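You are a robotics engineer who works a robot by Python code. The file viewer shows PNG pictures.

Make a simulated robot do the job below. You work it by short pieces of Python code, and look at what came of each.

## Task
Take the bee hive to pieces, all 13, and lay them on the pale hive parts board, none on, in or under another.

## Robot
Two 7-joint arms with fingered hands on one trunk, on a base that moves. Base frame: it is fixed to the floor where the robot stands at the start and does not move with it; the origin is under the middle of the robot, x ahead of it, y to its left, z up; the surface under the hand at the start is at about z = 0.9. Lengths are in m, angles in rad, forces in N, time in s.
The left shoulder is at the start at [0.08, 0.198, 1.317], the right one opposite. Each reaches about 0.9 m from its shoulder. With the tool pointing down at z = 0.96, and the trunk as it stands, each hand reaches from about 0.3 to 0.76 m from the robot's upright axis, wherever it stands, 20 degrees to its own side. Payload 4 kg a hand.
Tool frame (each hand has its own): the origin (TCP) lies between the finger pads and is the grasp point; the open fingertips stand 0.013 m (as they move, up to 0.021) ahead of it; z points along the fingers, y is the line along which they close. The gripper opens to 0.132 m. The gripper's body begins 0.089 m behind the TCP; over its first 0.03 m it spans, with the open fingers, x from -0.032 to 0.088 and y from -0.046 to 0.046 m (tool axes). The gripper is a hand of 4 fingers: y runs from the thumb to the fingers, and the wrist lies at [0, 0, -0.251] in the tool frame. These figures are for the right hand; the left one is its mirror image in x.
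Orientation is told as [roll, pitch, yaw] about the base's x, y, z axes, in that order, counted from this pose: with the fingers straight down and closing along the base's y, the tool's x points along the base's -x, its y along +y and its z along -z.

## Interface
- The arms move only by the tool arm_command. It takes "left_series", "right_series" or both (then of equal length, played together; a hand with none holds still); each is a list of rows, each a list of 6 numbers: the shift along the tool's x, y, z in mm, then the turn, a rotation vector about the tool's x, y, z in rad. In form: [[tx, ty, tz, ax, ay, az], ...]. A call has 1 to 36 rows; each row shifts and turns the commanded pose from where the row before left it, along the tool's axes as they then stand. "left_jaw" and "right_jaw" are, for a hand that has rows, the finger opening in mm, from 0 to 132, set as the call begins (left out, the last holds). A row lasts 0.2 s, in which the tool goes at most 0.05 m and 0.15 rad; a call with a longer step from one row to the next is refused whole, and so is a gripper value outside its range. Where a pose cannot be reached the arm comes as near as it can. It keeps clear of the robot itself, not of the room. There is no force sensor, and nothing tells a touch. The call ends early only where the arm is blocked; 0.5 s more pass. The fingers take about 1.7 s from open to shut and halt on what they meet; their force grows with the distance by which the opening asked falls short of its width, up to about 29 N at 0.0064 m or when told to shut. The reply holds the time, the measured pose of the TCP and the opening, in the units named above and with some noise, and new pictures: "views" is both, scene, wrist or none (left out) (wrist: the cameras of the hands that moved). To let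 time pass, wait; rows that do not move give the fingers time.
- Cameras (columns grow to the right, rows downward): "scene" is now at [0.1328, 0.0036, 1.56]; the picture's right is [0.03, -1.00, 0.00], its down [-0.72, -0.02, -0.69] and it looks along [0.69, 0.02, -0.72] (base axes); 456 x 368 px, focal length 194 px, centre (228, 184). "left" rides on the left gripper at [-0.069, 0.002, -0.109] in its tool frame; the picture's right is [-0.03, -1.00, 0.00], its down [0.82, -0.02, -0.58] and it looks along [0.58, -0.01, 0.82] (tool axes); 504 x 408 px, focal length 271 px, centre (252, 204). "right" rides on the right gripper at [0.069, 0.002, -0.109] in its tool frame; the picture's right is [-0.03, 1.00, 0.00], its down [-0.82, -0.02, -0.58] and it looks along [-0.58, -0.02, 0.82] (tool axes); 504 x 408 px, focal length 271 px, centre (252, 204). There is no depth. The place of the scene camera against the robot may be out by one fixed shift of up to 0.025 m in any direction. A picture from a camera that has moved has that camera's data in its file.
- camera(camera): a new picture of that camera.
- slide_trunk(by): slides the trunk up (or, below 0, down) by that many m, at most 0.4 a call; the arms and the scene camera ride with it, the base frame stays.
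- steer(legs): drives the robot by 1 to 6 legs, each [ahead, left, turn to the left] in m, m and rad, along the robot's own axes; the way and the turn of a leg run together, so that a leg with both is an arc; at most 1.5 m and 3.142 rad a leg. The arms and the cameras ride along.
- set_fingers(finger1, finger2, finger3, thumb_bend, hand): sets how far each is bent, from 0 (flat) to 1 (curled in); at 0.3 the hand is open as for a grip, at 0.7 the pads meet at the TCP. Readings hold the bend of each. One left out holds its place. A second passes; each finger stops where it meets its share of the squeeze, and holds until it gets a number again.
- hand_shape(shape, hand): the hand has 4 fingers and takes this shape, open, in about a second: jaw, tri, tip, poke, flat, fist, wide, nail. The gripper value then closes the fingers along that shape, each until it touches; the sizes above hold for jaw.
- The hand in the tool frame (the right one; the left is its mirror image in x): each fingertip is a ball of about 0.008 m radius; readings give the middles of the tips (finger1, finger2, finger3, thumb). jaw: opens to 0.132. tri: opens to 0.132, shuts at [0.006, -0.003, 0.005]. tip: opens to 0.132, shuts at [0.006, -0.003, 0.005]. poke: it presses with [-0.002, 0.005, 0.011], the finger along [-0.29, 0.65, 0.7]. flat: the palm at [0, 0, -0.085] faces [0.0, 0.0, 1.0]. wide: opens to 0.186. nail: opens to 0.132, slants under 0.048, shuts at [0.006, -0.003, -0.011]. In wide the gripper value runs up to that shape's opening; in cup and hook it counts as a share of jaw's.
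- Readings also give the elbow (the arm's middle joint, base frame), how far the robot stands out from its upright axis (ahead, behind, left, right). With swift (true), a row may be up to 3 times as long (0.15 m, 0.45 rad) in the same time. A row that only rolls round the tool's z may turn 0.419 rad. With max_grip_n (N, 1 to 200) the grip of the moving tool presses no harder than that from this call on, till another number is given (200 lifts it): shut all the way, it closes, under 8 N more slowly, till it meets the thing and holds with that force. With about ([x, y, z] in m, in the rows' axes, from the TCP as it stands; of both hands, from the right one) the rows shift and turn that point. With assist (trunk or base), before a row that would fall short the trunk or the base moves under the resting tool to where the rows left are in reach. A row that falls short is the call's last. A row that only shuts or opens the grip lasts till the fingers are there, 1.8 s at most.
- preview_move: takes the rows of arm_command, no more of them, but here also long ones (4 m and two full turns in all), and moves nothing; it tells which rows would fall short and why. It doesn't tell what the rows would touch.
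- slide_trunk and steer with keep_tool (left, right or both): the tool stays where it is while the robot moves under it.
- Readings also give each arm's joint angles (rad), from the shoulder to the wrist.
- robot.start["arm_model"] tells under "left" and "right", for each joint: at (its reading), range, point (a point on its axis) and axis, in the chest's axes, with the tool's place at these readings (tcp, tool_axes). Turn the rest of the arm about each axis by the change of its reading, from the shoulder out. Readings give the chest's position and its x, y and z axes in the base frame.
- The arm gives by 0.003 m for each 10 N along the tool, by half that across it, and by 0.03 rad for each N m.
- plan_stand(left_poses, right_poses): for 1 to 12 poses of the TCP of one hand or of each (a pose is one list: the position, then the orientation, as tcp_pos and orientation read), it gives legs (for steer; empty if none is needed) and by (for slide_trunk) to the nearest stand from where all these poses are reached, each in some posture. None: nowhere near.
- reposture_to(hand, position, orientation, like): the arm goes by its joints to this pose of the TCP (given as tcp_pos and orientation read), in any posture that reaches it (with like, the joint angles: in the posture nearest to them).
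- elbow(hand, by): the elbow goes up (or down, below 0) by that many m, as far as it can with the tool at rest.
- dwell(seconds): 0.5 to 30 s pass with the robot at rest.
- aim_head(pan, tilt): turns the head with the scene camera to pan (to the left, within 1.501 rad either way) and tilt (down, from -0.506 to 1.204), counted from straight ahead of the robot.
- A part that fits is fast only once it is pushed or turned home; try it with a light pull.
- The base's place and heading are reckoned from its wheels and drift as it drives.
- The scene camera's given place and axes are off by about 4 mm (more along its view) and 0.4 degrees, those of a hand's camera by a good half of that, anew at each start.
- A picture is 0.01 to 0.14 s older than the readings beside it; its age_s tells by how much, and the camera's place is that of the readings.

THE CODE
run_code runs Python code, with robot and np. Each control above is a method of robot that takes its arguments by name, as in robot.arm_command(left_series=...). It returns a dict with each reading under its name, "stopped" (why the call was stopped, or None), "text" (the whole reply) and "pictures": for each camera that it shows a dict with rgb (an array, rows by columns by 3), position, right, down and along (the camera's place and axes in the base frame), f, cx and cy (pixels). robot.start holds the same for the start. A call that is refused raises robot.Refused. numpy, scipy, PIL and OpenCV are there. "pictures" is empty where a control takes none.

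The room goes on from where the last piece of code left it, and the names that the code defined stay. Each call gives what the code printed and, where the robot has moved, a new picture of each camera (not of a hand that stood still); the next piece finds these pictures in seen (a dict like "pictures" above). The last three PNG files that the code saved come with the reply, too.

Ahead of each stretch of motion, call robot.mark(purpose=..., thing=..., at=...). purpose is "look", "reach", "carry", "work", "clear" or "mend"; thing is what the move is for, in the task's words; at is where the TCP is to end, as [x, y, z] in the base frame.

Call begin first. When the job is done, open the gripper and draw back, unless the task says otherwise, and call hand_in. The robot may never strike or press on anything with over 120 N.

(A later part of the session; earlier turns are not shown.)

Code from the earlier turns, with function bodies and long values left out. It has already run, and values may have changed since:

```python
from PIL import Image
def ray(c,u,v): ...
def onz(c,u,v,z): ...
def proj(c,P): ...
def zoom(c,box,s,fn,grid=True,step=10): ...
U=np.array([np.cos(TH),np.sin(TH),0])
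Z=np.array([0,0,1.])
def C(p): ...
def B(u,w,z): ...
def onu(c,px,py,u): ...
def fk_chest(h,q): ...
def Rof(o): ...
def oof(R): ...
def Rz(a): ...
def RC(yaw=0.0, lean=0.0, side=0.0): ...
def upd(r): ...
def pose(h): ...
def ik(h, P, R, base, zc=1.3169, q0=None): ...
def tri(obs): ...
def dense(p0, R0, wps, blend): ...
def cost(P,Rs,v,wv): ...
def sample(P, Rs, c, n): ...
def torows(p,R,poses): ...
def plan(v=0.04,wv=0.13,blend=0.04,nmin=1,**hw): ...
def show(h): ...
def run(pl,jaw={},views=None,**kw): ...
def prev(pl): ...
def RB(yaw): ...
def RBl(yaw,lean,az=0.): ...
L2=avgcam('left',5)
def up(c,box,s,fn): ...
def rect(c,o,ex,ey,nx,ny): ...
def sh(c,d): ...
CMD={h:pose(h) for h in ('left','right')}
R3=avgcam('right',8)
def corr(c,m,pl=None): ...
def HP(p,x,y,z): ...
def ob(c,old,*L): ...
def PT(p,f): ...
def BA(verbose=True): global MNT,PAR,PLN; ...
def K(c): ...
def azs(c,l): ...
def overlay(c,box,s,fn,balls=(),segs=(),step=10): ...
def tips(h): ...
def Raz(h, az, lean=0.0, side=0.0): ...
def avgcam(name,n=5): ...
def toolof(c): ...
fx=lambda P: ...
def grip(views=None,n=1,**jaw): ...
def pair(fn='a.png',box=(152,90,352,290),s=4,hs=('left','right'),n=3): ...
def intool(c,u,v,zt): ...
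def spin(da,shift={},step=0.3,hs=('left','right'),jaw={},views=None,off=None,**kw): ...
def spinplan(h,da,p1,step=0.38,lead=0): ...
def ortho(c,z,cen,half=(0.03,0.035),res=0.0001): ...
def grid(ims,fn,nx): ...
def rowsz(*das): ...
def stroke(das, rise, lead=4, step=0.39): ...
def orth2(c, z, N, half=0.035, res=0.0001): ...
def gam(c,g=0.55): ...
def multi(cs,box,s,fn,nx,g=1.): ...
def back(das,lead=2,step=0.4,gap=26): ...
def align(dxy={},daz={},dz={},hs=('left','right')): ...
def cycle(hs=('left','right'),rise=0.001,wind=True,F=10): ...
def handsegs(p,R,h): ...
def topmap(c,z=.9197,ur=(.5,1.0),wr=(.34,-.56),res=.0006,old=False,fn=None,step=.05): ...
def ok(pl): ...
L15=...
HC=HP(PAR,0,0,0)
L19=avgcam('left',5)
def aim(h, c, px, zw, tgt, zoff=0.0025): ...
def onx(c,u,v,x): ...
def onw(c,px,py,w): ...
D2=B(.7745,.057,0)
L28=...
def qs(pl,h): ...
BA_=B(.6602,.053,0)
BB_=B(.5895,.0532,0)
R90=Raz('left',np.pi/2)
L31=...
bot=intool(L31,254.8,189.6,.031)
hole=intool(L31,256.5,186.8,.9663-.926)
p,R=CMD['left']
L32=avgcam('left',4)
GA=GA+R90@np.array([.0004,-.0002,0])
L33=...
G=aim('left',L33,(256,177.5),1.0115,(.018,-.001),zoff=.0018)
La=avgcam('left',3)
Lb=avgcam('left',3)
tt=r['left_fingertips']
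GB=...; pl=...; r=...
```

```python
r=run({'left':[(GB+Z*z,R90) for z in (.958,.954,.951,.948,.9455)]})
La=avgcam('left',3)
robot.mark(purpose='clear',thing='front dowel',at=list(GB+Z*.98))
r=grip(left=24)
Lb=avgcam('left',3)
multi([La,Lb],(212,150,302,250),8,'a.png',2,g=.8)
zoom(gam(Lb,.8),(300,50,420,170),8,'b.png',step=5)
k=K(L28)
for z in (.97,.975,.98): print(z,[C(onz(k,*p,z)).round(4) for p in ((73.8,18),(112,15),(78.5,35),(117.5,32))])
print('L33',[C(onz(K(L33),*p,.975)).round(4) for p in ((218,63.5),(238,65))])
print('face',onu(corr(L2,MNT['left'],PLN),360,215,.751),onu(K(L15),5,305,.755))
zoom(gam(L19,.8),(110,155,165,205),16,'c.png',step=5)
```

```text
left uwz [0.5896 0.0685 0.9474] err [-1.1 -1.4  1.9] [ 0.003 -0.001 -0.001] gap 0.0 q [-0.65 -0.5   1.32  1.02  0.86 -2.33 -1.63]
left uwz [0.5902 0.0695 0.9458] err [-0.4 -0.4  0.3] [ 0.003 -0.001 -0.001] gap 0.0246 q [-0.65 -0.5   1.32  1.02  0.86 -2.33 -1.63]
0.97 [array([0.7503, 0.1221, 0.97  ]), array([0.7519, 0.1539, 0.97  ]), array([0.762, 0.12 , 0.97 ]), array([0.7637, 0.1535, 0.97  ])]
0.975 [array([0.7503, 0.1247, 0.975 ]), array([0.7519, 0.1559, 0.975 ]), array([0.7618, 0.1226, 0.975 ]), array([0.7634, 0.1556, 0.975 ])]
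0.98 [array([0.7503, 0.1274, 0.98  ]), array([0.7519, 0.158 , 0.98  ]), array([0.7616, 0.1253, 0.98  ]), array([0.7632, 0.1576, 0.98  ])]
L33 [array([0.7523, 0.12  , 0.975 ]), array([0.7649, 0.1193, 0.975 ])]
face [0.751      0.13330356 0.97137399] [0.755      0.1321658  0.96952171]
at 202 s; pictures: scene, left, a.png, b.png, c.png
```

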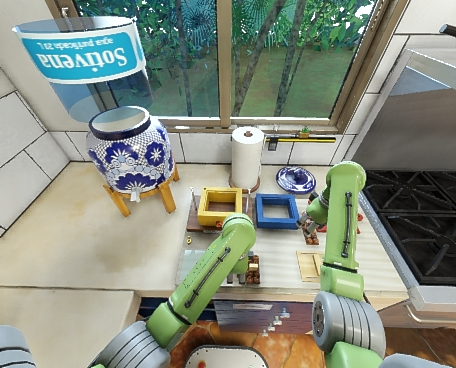

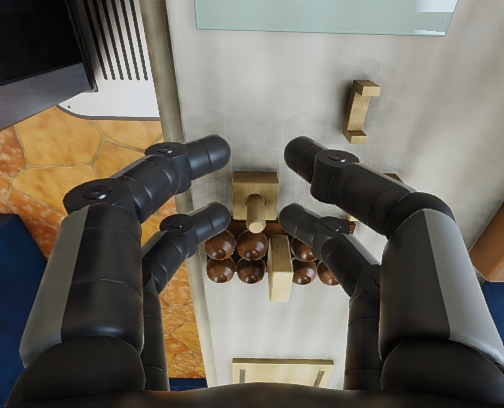

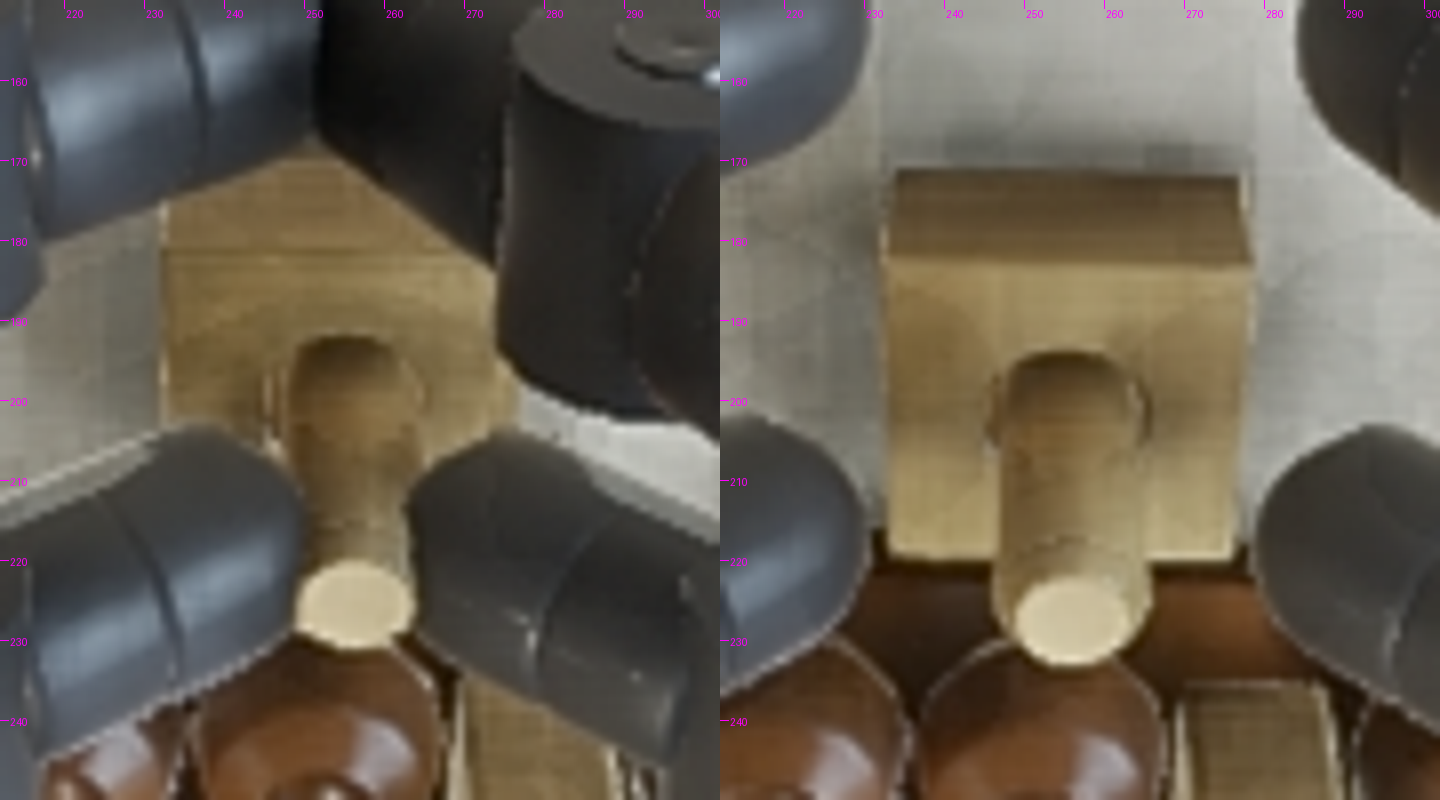

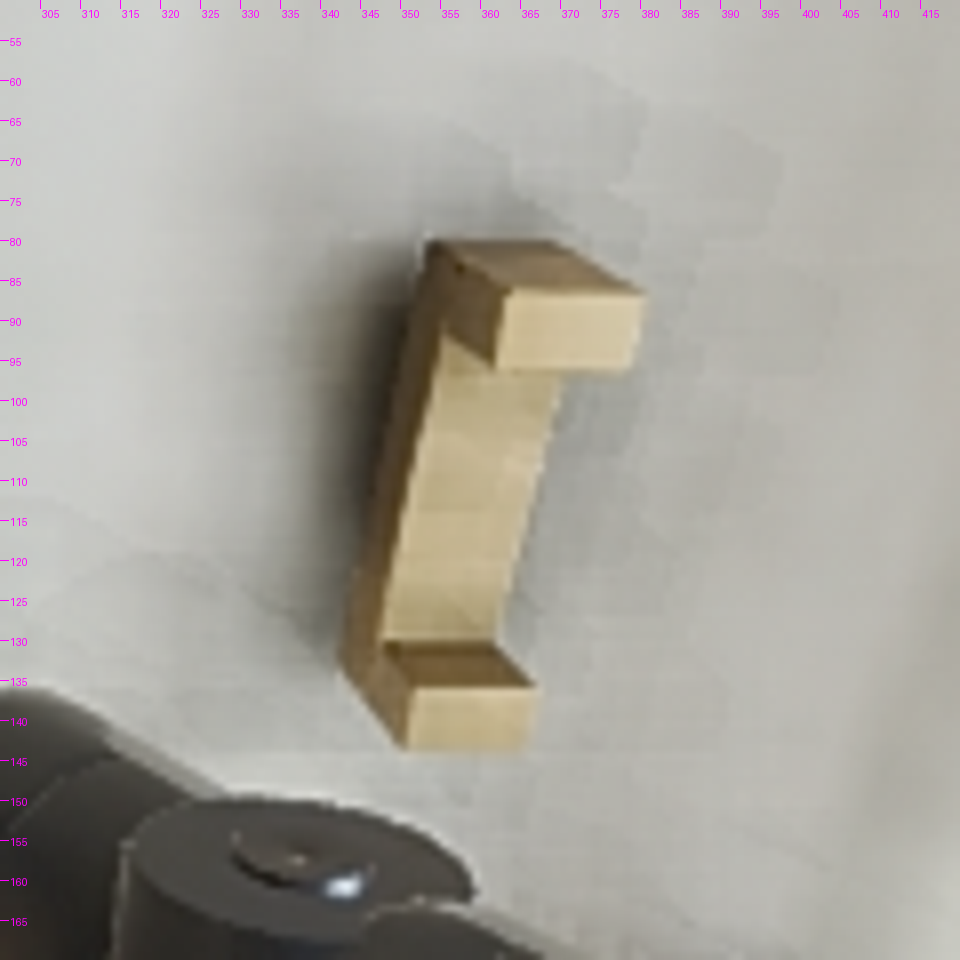

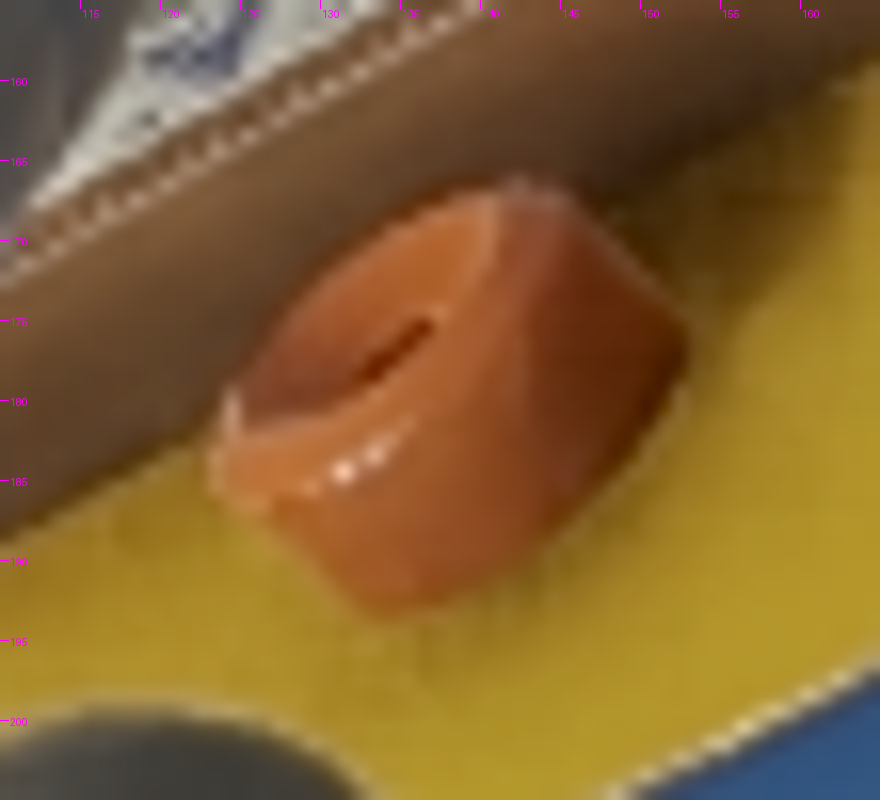

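```python
L35=Lb; k=K(L35)
print('cradle base',[C(onz(k,*p,.915)).round(4) for p in ((353.3,80),(369,80),(342,133))])
print('posts',[C(onz(k,*p,.927)).round(4) for p in ((363.5,86.3),(380.5,86.5),(362,96),(351.7,136),(350.3,143.5))])
print('floor',[C(onz(k,*p,.9195)).round(4) for p in ((355.3,91.5),(347.7,130.3))])
print('pane',[C(onz(k,*p,.919)).round(4) for p in ((196,29),(445,35))])
def mask(c):
    a=c['rgb'].astype(float); r_,g_,b_=a[...,0],a[...,1],a[...,2]
    return (r_>1.55*g_)&(r_>70)&(r_>2.1*b_)
def cyl(w,z,rad,u0,u1):
    t=np.linspace(0,2*np.pi,40)
    return [[B(u,w+rad*np.cos(a),z+rad*np.sin(a)) for a in t] for u in (u0,u1)]
ims=[]
for c,b in ((L19,(110,155,165,205)),(L28,(68,0,123,50)),(R3,(347,138,402,188)),(L33,(200,20,255,70))):
    overlay(c,b,12,'a.png',segs=cyl(.1345,.9705,.017,.752,.765),step=5); ims.append(np.array(Image.open('a.png')))
grid(ims,'a.png',2)
```

```text
cradle base [array([0.6391, 0.1143, 0.915 ]), array([0.6468, 0.1144, 0.915 ]), array([0.639 , 0.0875, 0.915 ])]
posts [array([0.6402, 0.1139, 0.927 ]), array([0.6479, 0.1139, 0.927 ]), array([0.6405, 0.1097, 0.927 ]), array([0.64  , 0.0904, 0.927 ]), array([0.6402, 0.0864, 0.927 ])]
floor [array([0.6397, 0.11  , 0.9195]), array([0.6401, 0.0906, 0.9195])]
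pane [array([0.5651, 0.1348, 0.919 ]), array([0.6738, 0.1336, 0.919 ])]
at 202 s; pictures: a.png
```

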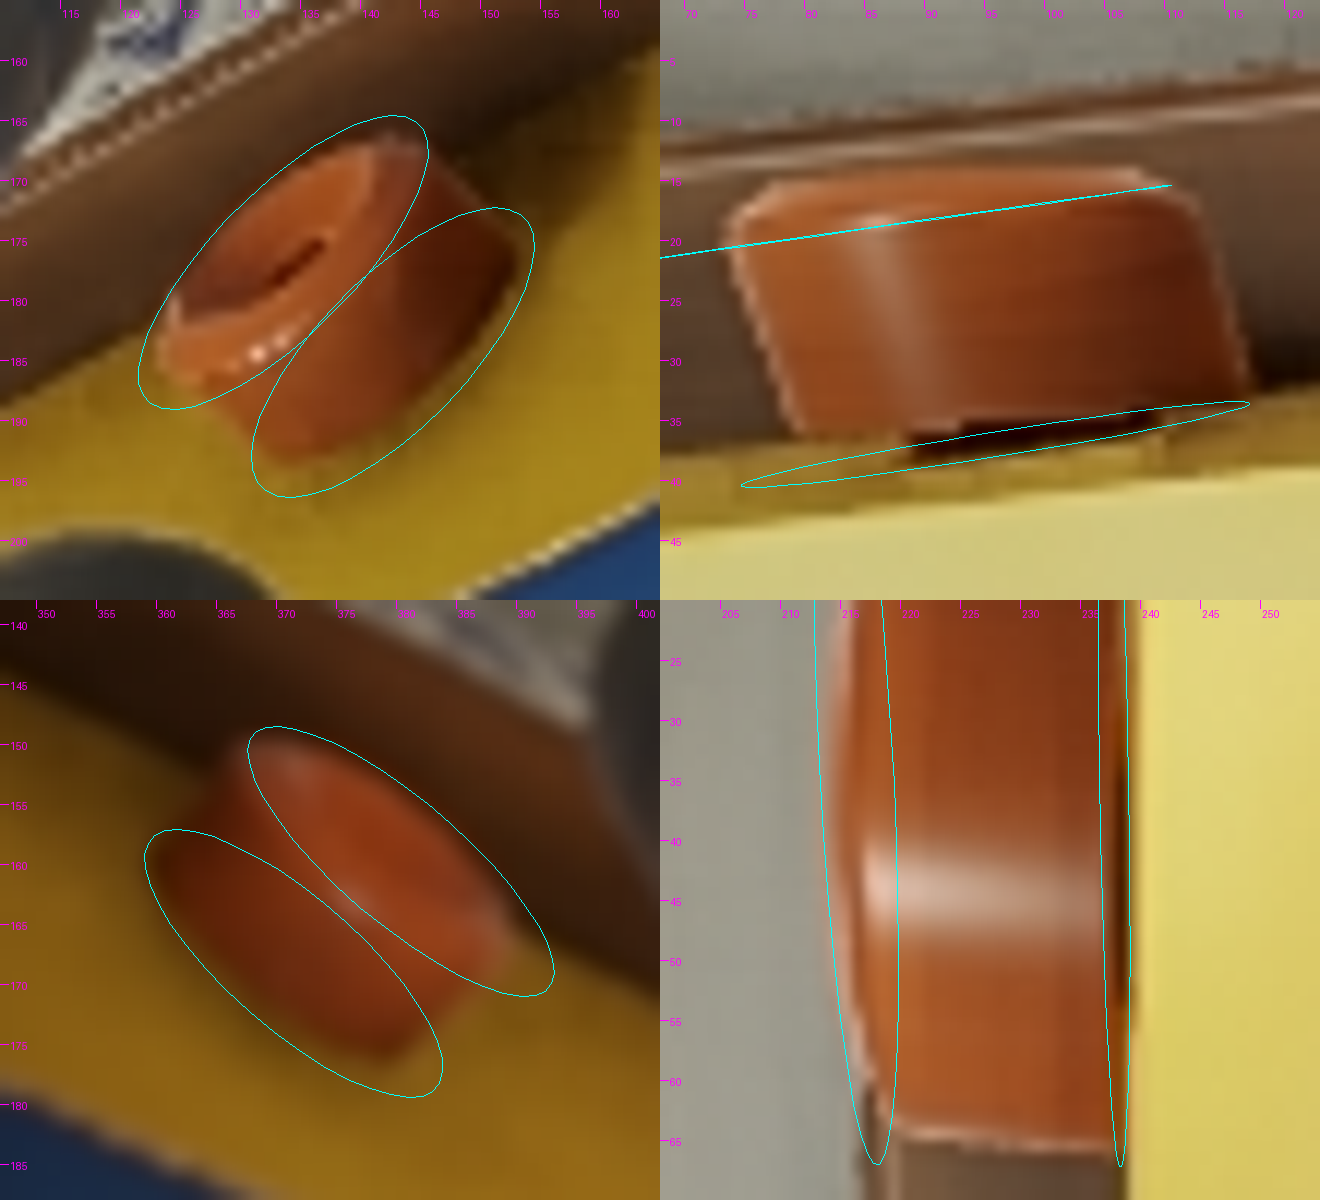

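```python
Rp=Raz('left',np.pi-.015,.12); TIPF=np.array([.018,-.001,.0045])
SP=B(.7565,.134,.9705); OL=B(.001,.002,-.001)   # OL: command minus true
Gp=SP-Rp@TIPF+OL
robot.mark(purpose='reach',thing='entrance spout',at=list(Gp))
pl=plan(v=lambda P:np.where(P[:,2]<.965,.02,.036),blend=.025,left=[(GB+B(.003,0,.99),R90),(B(.68,.115,1.015),Raz('left',2.5,.08)),(Gp+B(-.01,0,.018),Rp)])
print(qs(pl,'left')[0])
if ok(pl):
    r=run(pl,jaw=dict(left=46)); L36=avgcam('left',4)
    overlay(L36,(170,130,340,300),6,'a.png',segs=cyl(.134,.9695,.015,.7515,.7645))
```

```text
[-0.48 -0.48 -0.48 -0.47 -0.45 -0.43 -0.41 -0.38 -0.36 -0.33 -0.3  -0.28
 -0.25 -0.22 -0.2 ]
15 rows ok
left uwz [0.7284 0.1352 0.9895] err [-0.6 -0.1 -0.3] [0.    0.    0.001] gap 0.046 q [-0.38 -0.25  1.43  0.64  0.68 -2.11 -0.49]
at 205 s; pictures: scene, left, a.png
```

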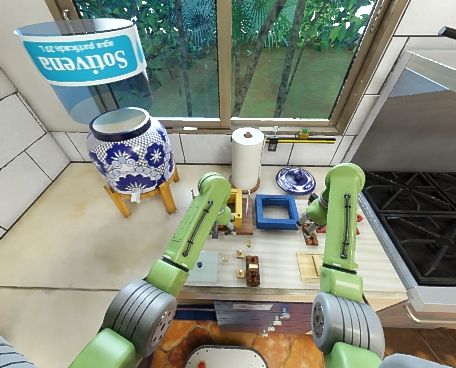

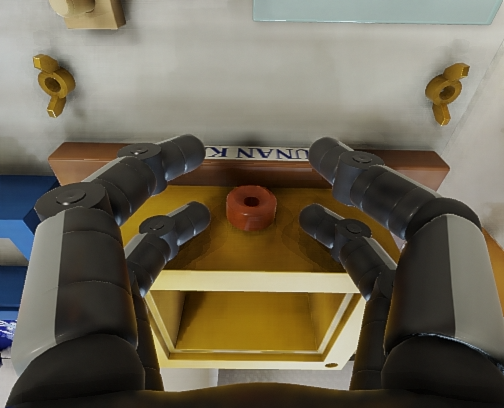

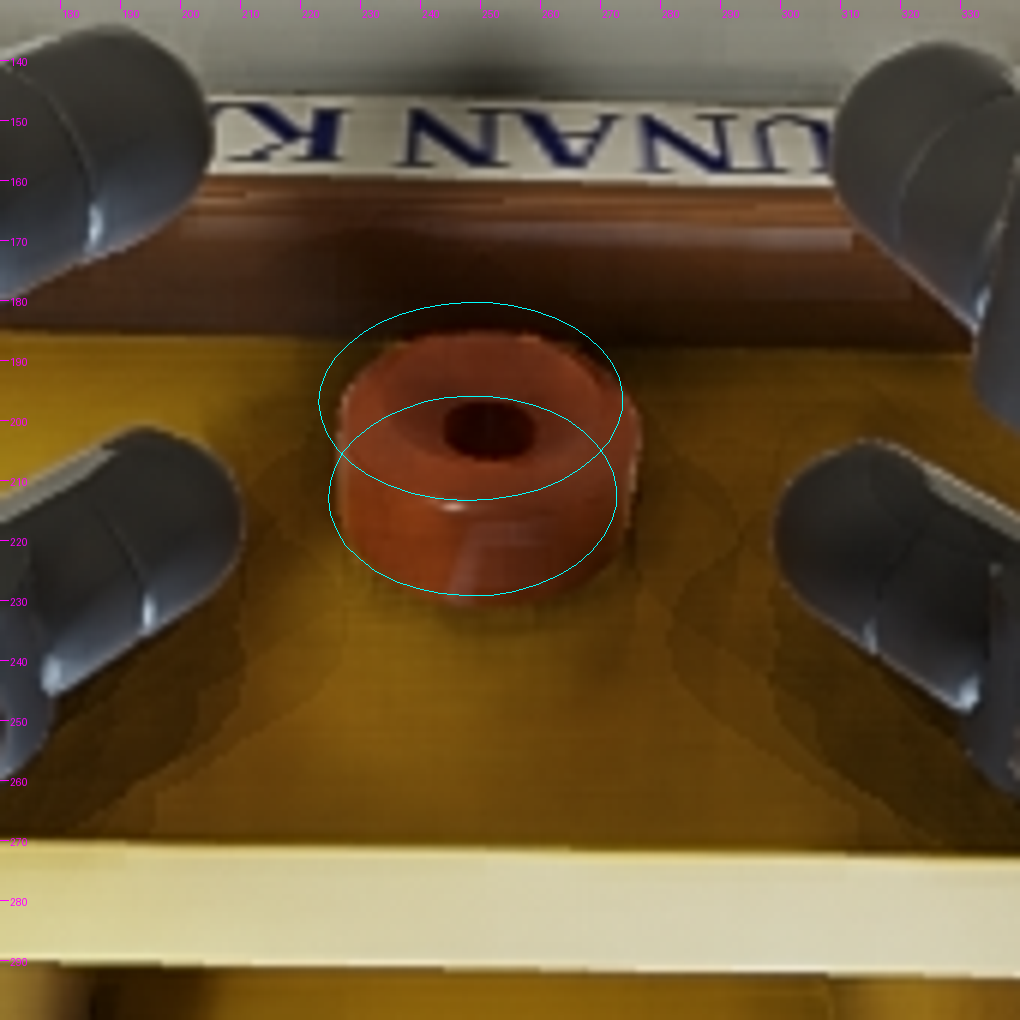

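```python
Gp=Gp+B(.0005,-.0012,.0005)
r=run({'left':[(Gp+B(-.007,0,.010),Rp),(Gp+B(-.003,0,.003),Rp),(Gp,Rp)]})
La=avgcam('left',3)
r=grip(left=0,max_grip_n=20); print(r['left_fingertips'])
Lb=avgcam('left',3)
robot.mark(purpose='work',thing='entrance spout',at=list(Gp-U*.008))
r=run({'left':[(Gp-U*d,Rp) for d in (0,.001,.003,.0055,.008)]}); print(r['left_fingertips'])
Lc=avgcam('left',3)
multi([La,Lb,Lc],(195,150,315,310),4,'a.png',3,g=.7)
```

```text
left uwz [0.7371 0.1336 0.9733] err [-2.5 -0.5  1. ] [ 0.001 -0.001 -0.002] gap 0.046 q [-0.37 -0.19  1.36  0.61  0.64 -2.05 -0.53]
left uwz [0.7373 0.1337 0.9728] err [-2.3 -0.3  0.5] [ 0.001 -0.001 -0.002] gap 0.0064 q [-0.37 -0.19  1.36  0.62  0.64 -2.05 -0.53]
[[-0.0179, 0.0055, 0.0053], [0.0186, 0.0199, 0.0054], [0.0182, -0.019, 0.003], [-0.0175, -0.0039, 0.0046]]
left uwz [0.7302 0.1327 0.9734] err [-1.4 -1.4  1.1] [ 0.002 -0.003 -0.002] gap 0.0063 q [-0.38 -0.24  1.38  0.64  0.65 -2.05 -0.52]
[[-0.0179, 0.0055, 0.0053], [0.0186, 0.0199, 0.0054], [0.0182, -0.019, 0.003], [-0.0175, -0.0039, 0.0046]]
at 212 s; pictures: scene, left, a.png
```

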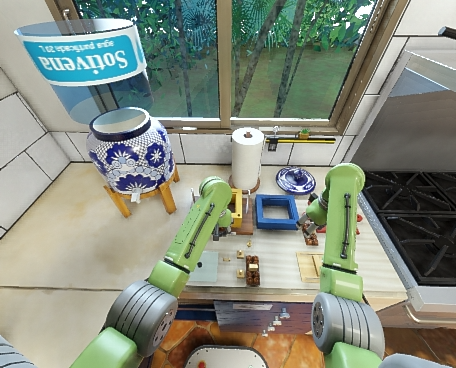

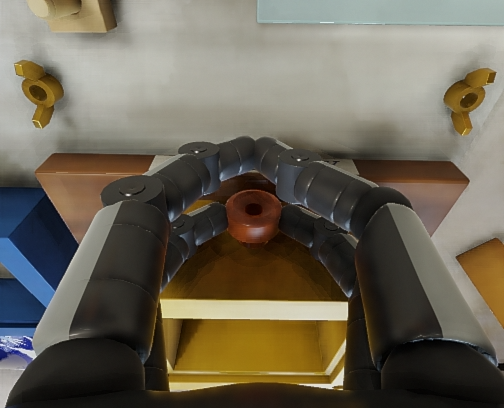

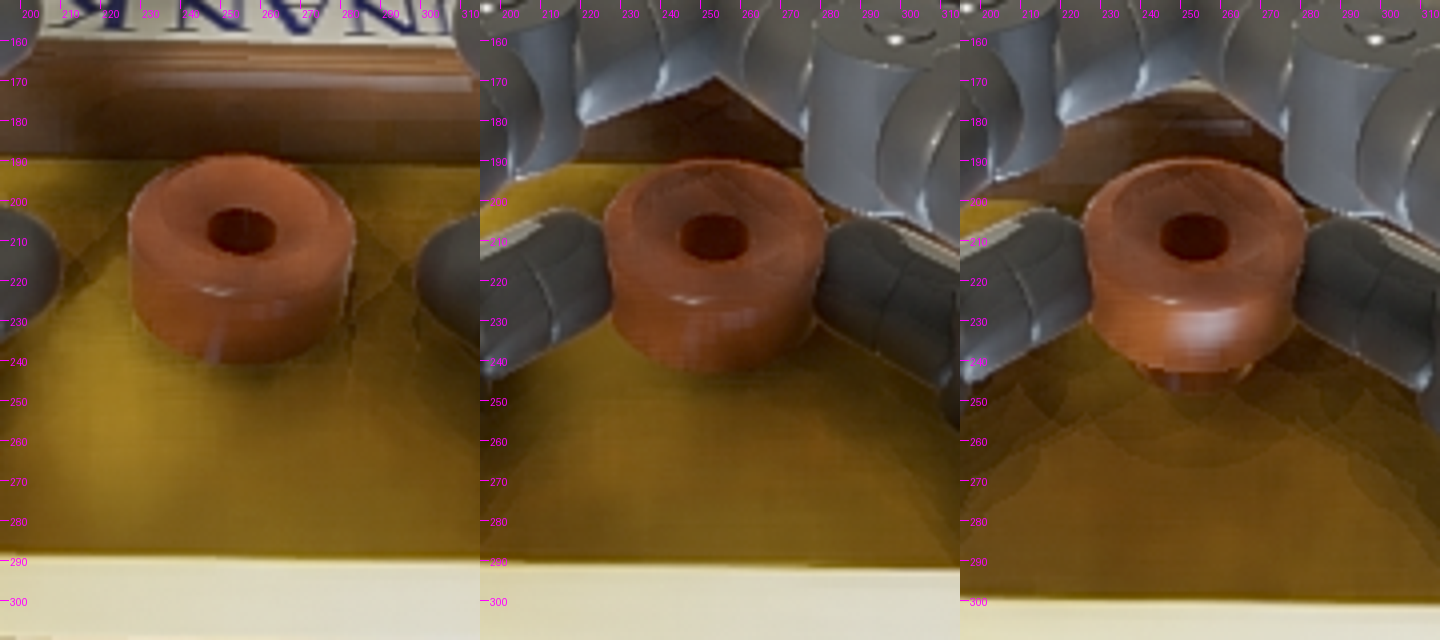

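```python
r=run({'left':[(Gp-U*d,Rp) for d in (.012,.019,.027,.035,.042,.046)]}); print(r['left_fingertips'])
L37=avgcam('left',4); R37=avgcam('right',3)
zoom(gam(L37,.7),(195,170,315,310),8,'a.png',step=5)
```

```text
left uwz [0.6918 0.1337 0.9737] err [-1.8 -0.4  1.4] [ 0.002 -0.003 -0.002] gap 0.0063 q [-0.42 -0.43  1.48  0.74  0.65 -2.08 -0.48]
[[-0.0179, 0.0055, 0.0053], [0.0186, 0.0199, 0.0054], [0.0182, -0.019, 0.003], [-0.0175, -0.0039, 0.0046]]
at 217 s; pictures: scene, left, a.png
```

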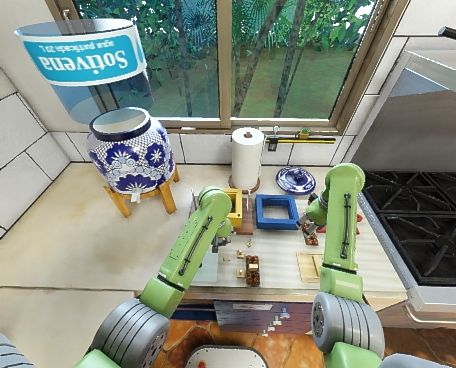

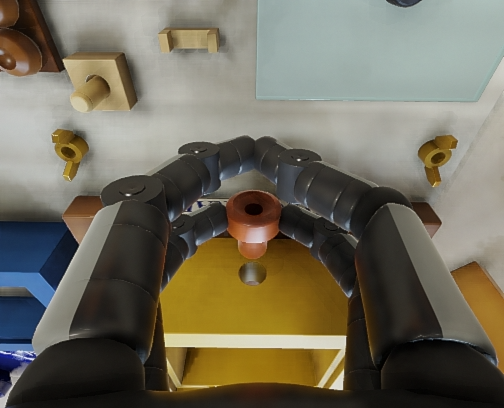

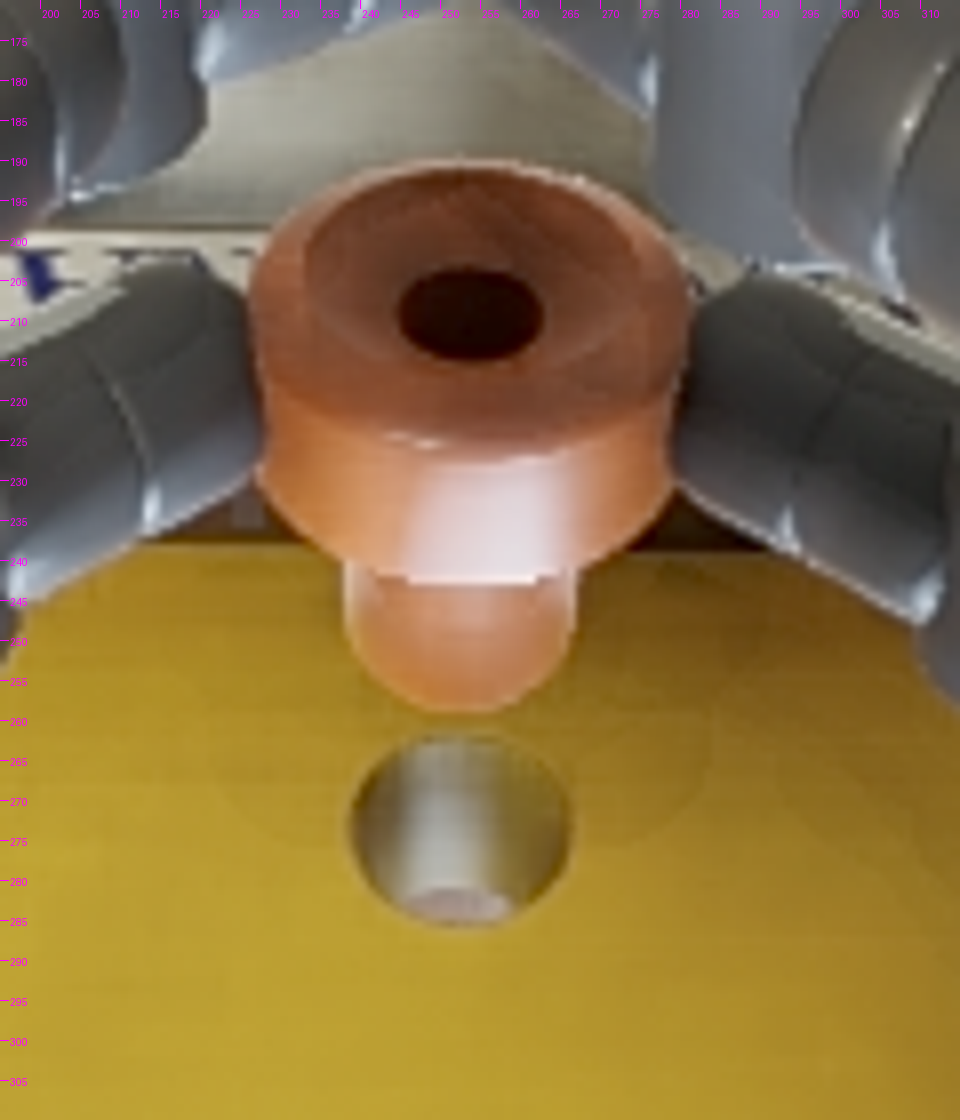

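```python
k=K(L37); p,R=toolof(L37)
cr=[C(onz(k,*x,.927)) for x in ((166.5,42),(208,41))]; print('cradle inner',np.round(cr,4))
print('shank end',C(onz(k,252.5,259,.9695+.008)),'head',C(onz(k,253.5,217,.9695)),'tcp',C(p),C(CMD['left'][0]))
hd=C(onz(k,253.5,217,.9695)); crw=(cr[0][1]+cr[1][1])/2
con=CMD['left'][0]+Rp@TIPF       # commanded contact point now
conT=con+B(.6235-hd[0],crw-hd[1],0); conT[2]=con[2]-.0385
Rq=Raz('left',np.pi-.01,.04); Gq=conT-Rq@TIPF; print(C(Gq))
robot.mark(purpose='carry',thing='entrance spout',at=list(Gq))
pl=plan(v=lambda P:np.where(P[:,2]<.96,.012,.025),blend=.02,left=[(Gq+B(.008,.002,.038),Rq),(Gq+Z*.009,Rq)])
print(qs(pl,'left')[0])
if ok(pl):
    r=run(pl); L38=avgcam('left',4)
    zoom(gam(L38,.7),(195,170,315,310),8,'a.png',step=5)
```

```text
cradle inner [[0.6403 0.093  0.927 ]
 [0.64   0.1128 0.927 ]]
shank end [0.74285662 0.13328829 0.9775    ] head [0.71571039 0.13397026 0.9695    ] tcp [0.69399588 0.13403041 0.97339309] [0.69357786 0.1340701  0.97231127]
[0.60161496 0.10287509 0.93527623]
[-0.43 -0.49 -0.56 -0.62 -0.66 -0.66 -0.67]
7 rows ok
left uwz [0.6001 0.1009 0.9452] err [-1.5 -2.   0.9] [ 0.001 -0.001 -0.004] gap 0.0063 q [-0.58 -0.66  1.5   0.94  0.74 -2.18 -0.24]
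at 221 s; pictures: scene, left, a.png
```

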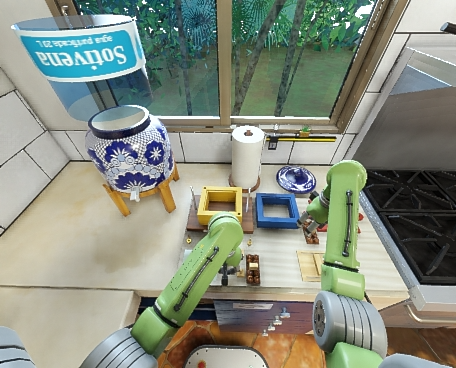

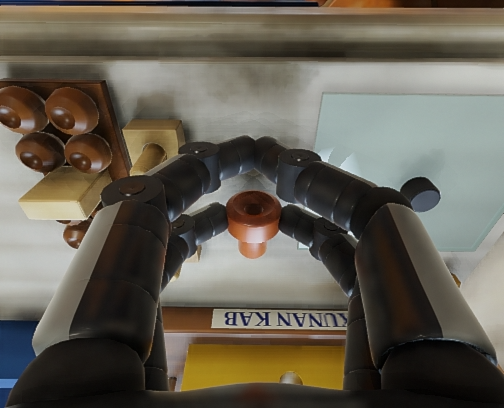

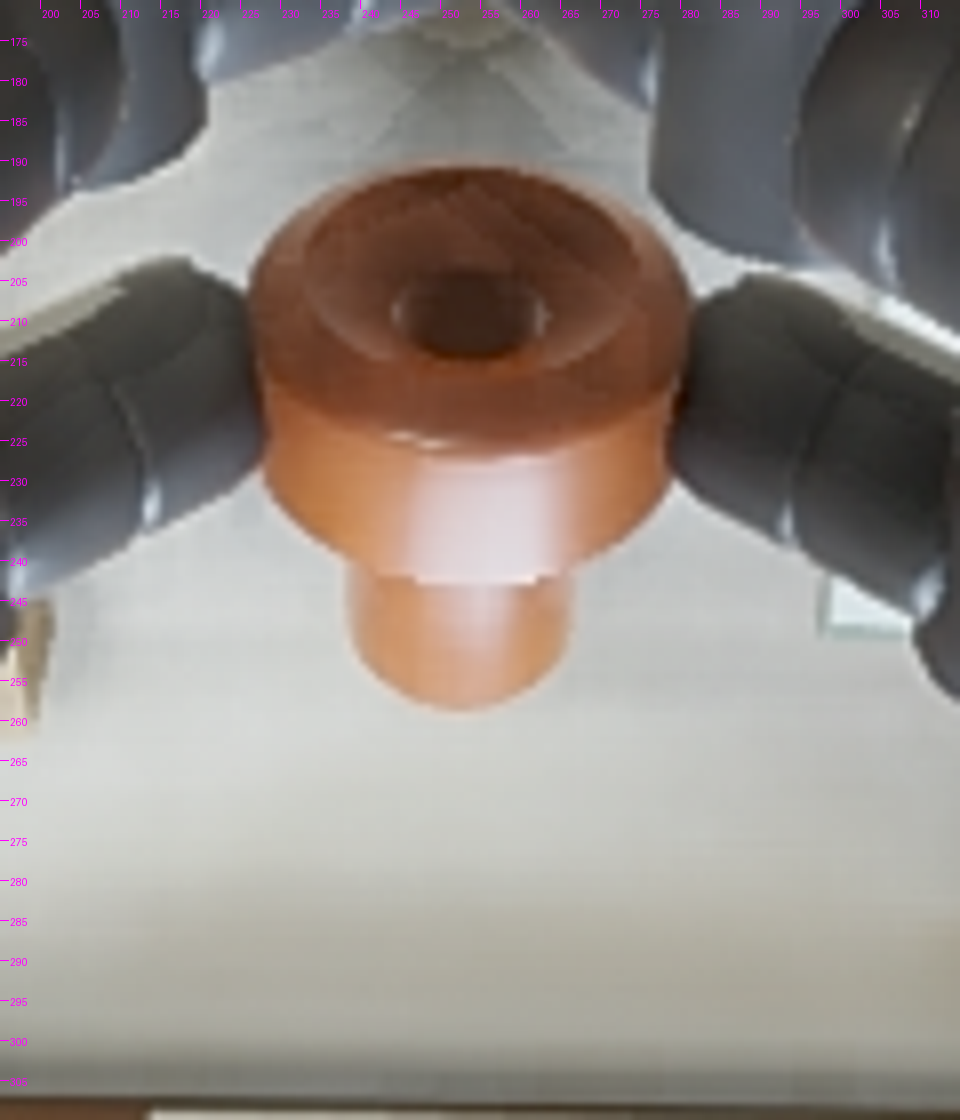

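```python
k=K(L38); p,R=toolof(L38); p7,R7_=toolof(L37)
pn=[C(onz(k,*x,.919)) for x in ((322,93.5),(297.3,249.7))]; print('pane now',np.round(pn,4),'L37 pane',C(onz(K(L37),256.5,99.3,.919)).round(4))
se=onz(K(L37),252.5,259,.9775)-Z*.008; se=p+R@(R7_.T@(se-p7)); hh=p+R@(R7_.T@(onz(K(L37),253.5,217,.9695)-p7)); print('shank end',C(se).round(4),'head',C(hh).round(4))
```

```text
pane now [[0.5645 0.136  0.919 ]
 [0.6728 0.1349 0.919 ]] L37 pane [0.671  0.1361 0.919 ]
shank end [0.6503 0.1026 0.9384] head [0.6233 0.1032 0.9406]
at 221 s; pictures: none, as the robot has not moved
```

```python
Gq=Gq+B(0,-.001,0)
r=run({'left':[(Gq+Z*d,Rq) for d in (.0055,.0025,.0005,-.001)]})
La=avgcam('left',3)
robot.mark(purpose='clear',thing='entrance spout',at=list(Gq+Z*.05))
r=upd(robot.set_fingers(finger2=.565,finger3=.565,hand='left')); print(r['left_fingertips'],r['left_bend'])
Lb=avgcam('left',3)
multi([La,Lb],(150,120,350,290),4,'a.png',2,g=.7)
```

```text
left uwz [0.6002 0.1011 0.9346] err [-1.4 -0.8  0.3] [ 0.001 -0.001 -0.004] gap 0.0063 q [-0.58 -0.65  1.47  0.94  0.72 -2.15 -0.26]
[[-0.0179, 0.0055, 0.0053], [0.0182, 0.0318, 0.0046], [0.0174, -0.0308, 0.0048], [-0.0175, -0.0039, 0.0046]] [0.71, 0.56, 0.56, 0.7]
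at 226 s; pictures: scene, left, a.png
```

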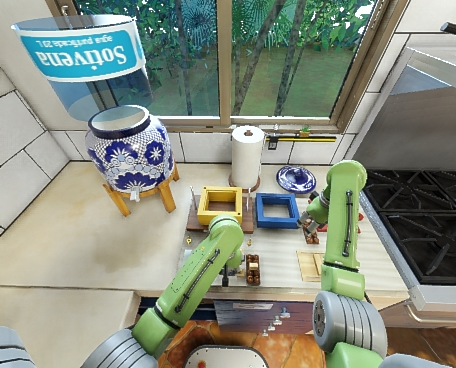

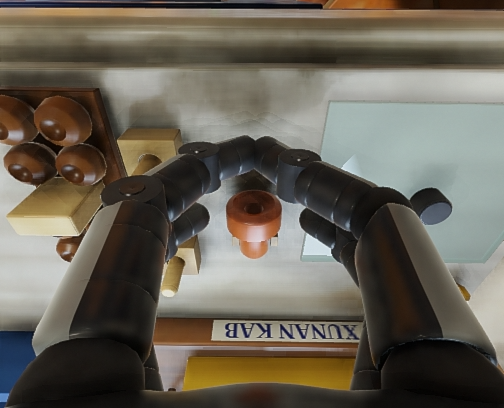

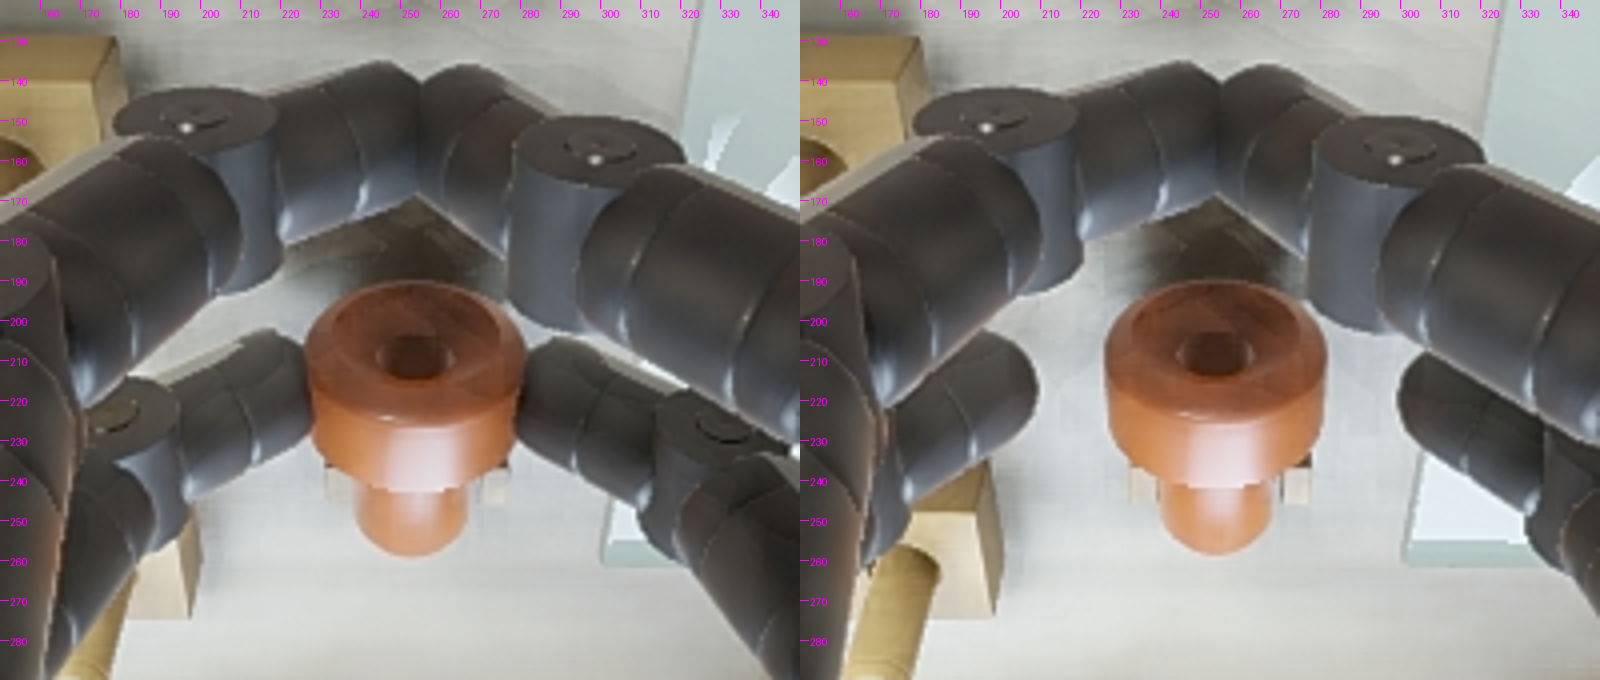

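```python
OR=B(-.0018,-.0015,.0012)
Rr=Raz('right',1.5*np.pi-.022)
robot.mark(purpose='reach',thing='yellow box',at=list(HC+Z*1.06))
pl=plan(v=lambda P:np.where(P[:,2]<.965,.018,.04),blend=.025,
  left=[(Gq+B(.002,0,.05),Raz('left',np.pi,.0)),(B(.68,.22,1.02),Raz('left',2.9,.05)),(B(.70,.34,1.06),Raz('left',2.45,.15))],
  right=[(B(.77,-.15,1.10),Raz('right',4.3,.05)),(B(.825,-.04,1.115),Rr),(HC+OR+B(0,-.02,1.11),Rr),(HC+OR+Z*1.06,Rr)])
print(qs(pl,'left')[0],qs(pl,'right')[0])
if ok(pl):
    r=run(pl,jaw=dict(right=172)); R39=avgcam('right',4); L39=avgcam('left',4)
    zoom(gam(R39,.8),(0,0,504,300),3,'a.png',step=20)
```

```text
[-0.62 -0.62 -0.61 -0.61 -0.6  -0.58 -0.55 -0.51 -0.49 -0.49 -0.48 -0.47
 -0.45 -0.43] [-0.22 -0.15 -0.08  0.    0.08  0.19  0.3   0.44  0.53  0.59  0.67  0.76
  0.8   0.81]
14 rows ok
left uwz [0.699  0.3385 1.0602] err [-1.  -1.5  0.2] [-0.003 -0.001  0.002] gap 0.0001 q [ 0.12 -0.43  1.39  1.17  1.1  -2.62 -1.29]
right uwz [0.8391 0.1343 1.0601] err [ 0.9  4.1 -1.1] [ 0.    -0.002  0.001] gap 0.1724 q [-0.41  0.73  0.69  0.37  0.79 -2.23 -1.92]
at 230 s; pictures: scene, right, left, a.png
```

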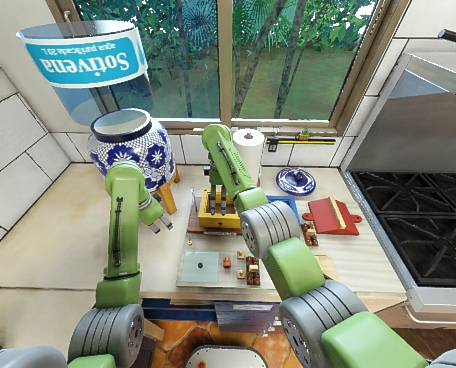

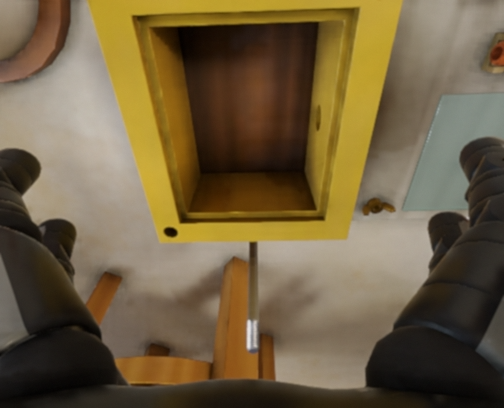

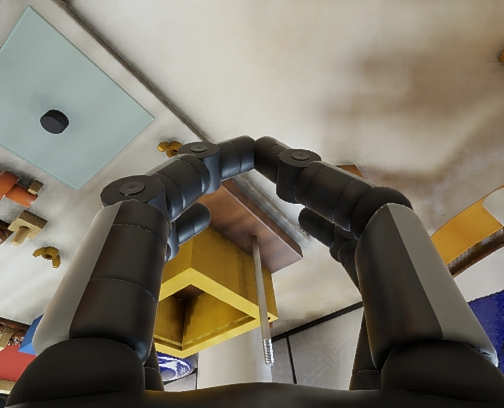

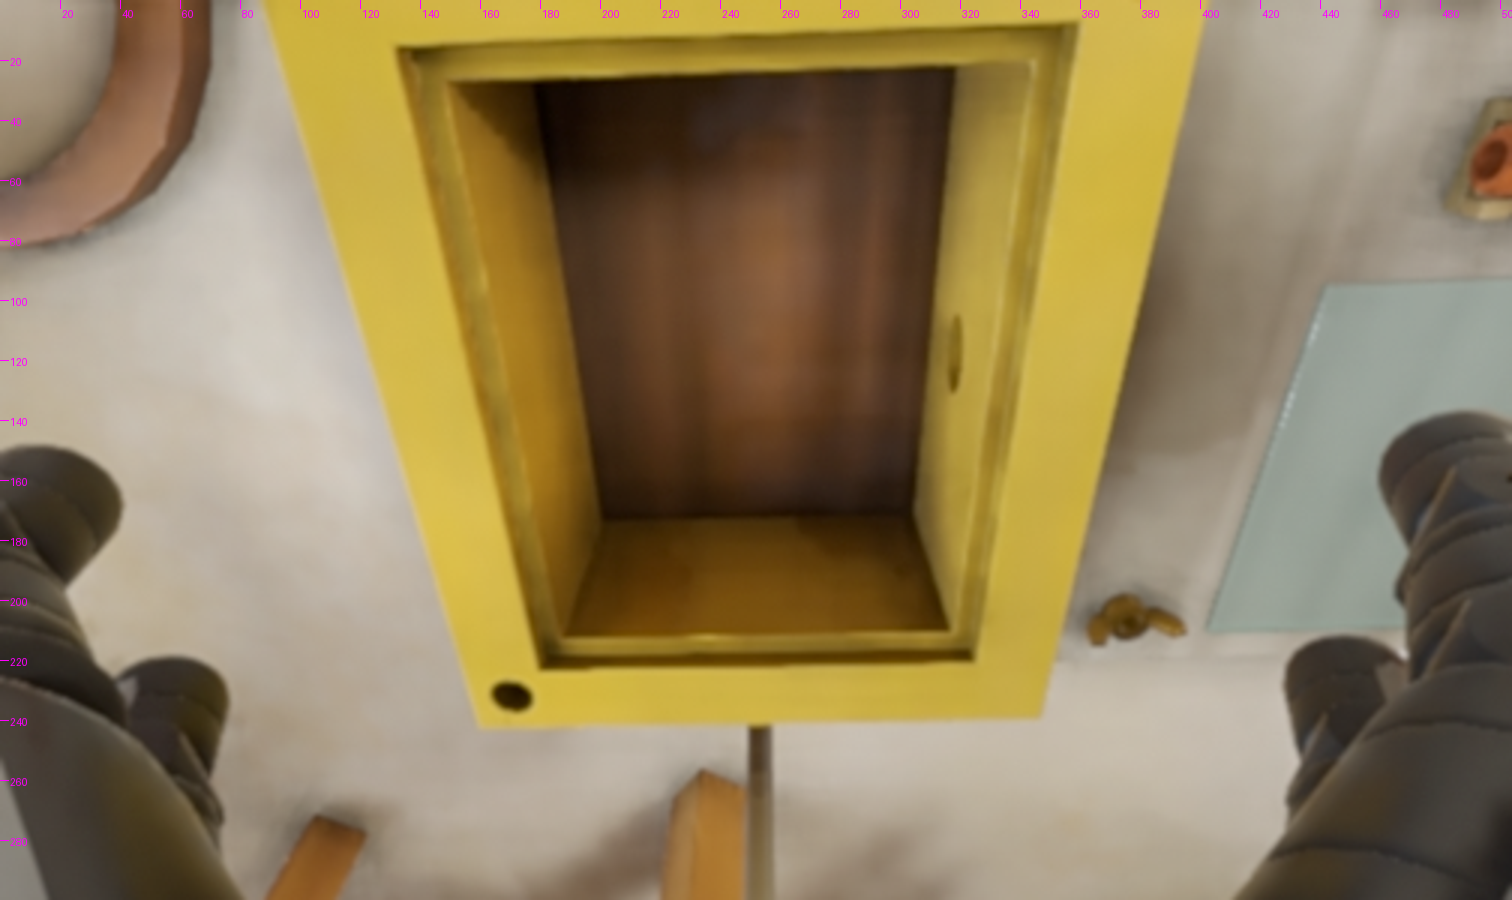

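```python
cs=np.array([intool(R39,*p,1.060-1.0115) for p in ((132,15),(360,7),(179.3,222.7),(325,220))]); print((cs*1000).round(1),cs.mean(0))
p,R=CMD['right']; m=cs.mean(0); G=p+R@np.array([m[0],m[1]+.001,0]); G[2]=0; Rr=R
robot.mark(purpose='reach',thing='yellow box',at=list(G+Z*.996))
r=run(plan(v=lambda P:np.where(P[:,2]<1.02,.016,.028),blend=.01,right=[(G+Z*1.035,Rr),(G+Z*.9965,Rr)]))
r=grip(right=120,max_grip_n=200); print(r['right_fingertips'])
La=avgcam('left',3)
robot.mark(purpose='carry',thing='yellow box',at=list(G+Z*1.01))
r=run({'right':[(G+Z*(.9965+d),Rr) for d in (0,.002,.005,.009,.013)]}); print(r['right_fingertips'])
Lb=avgcam('left',3); Rb=avgcam('right',3)
multi([La,Lb],(150,215,320,385),5,'a.png',2,g=.7)
```

```text
[[ 68.5 -54.9  48.5]
 [ 68.1  53.9  48.5]
 [-59.7 -56.   48.5]
 [-60.4  53.1  48.5]] [ 0.00412584 -0.00097709  0.0485    ]
right uwz [0.8388 0.1278 0.9977] err [0.8 1.7 1.2] [ 0.001 -0.004  0.001] gap 0.1724 q [-0.4   0.7   0.56  0.42  0.69 -2.06 -2.03]
right uwz [0.8375 0.128  0.9987] err [-0.5  1.9  2.2] [ 0.    -0.002  0.001] gap 0.1513 q [-0.4   0.71  0.55  0.42  0.69 -2.06 -2.03]
[[0.019, 0.0795, 0.001], [-0.018, 0.0802, 0.0008], [-0.0178, -0.0823, 0.0003], [0.0179, -0.0808, -0.0001]]
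right uwz [0.8385 0.1274 1.0102] err [0.5 1.4 0.7] [ 0.    -0.002  0.001] gap 0.1465 q [-0.4   0.7   0.59  0.41  0.71 -2.1  -2.01]
[[0.019, 0.0795, 0.001], [-0.018, 0.0802, 0.0008], [-0.0178, -0.0819, -0.0001], [0.0179, -0.0818, 0.001]]
at 235 s; pictures: scene, right, a.png
```

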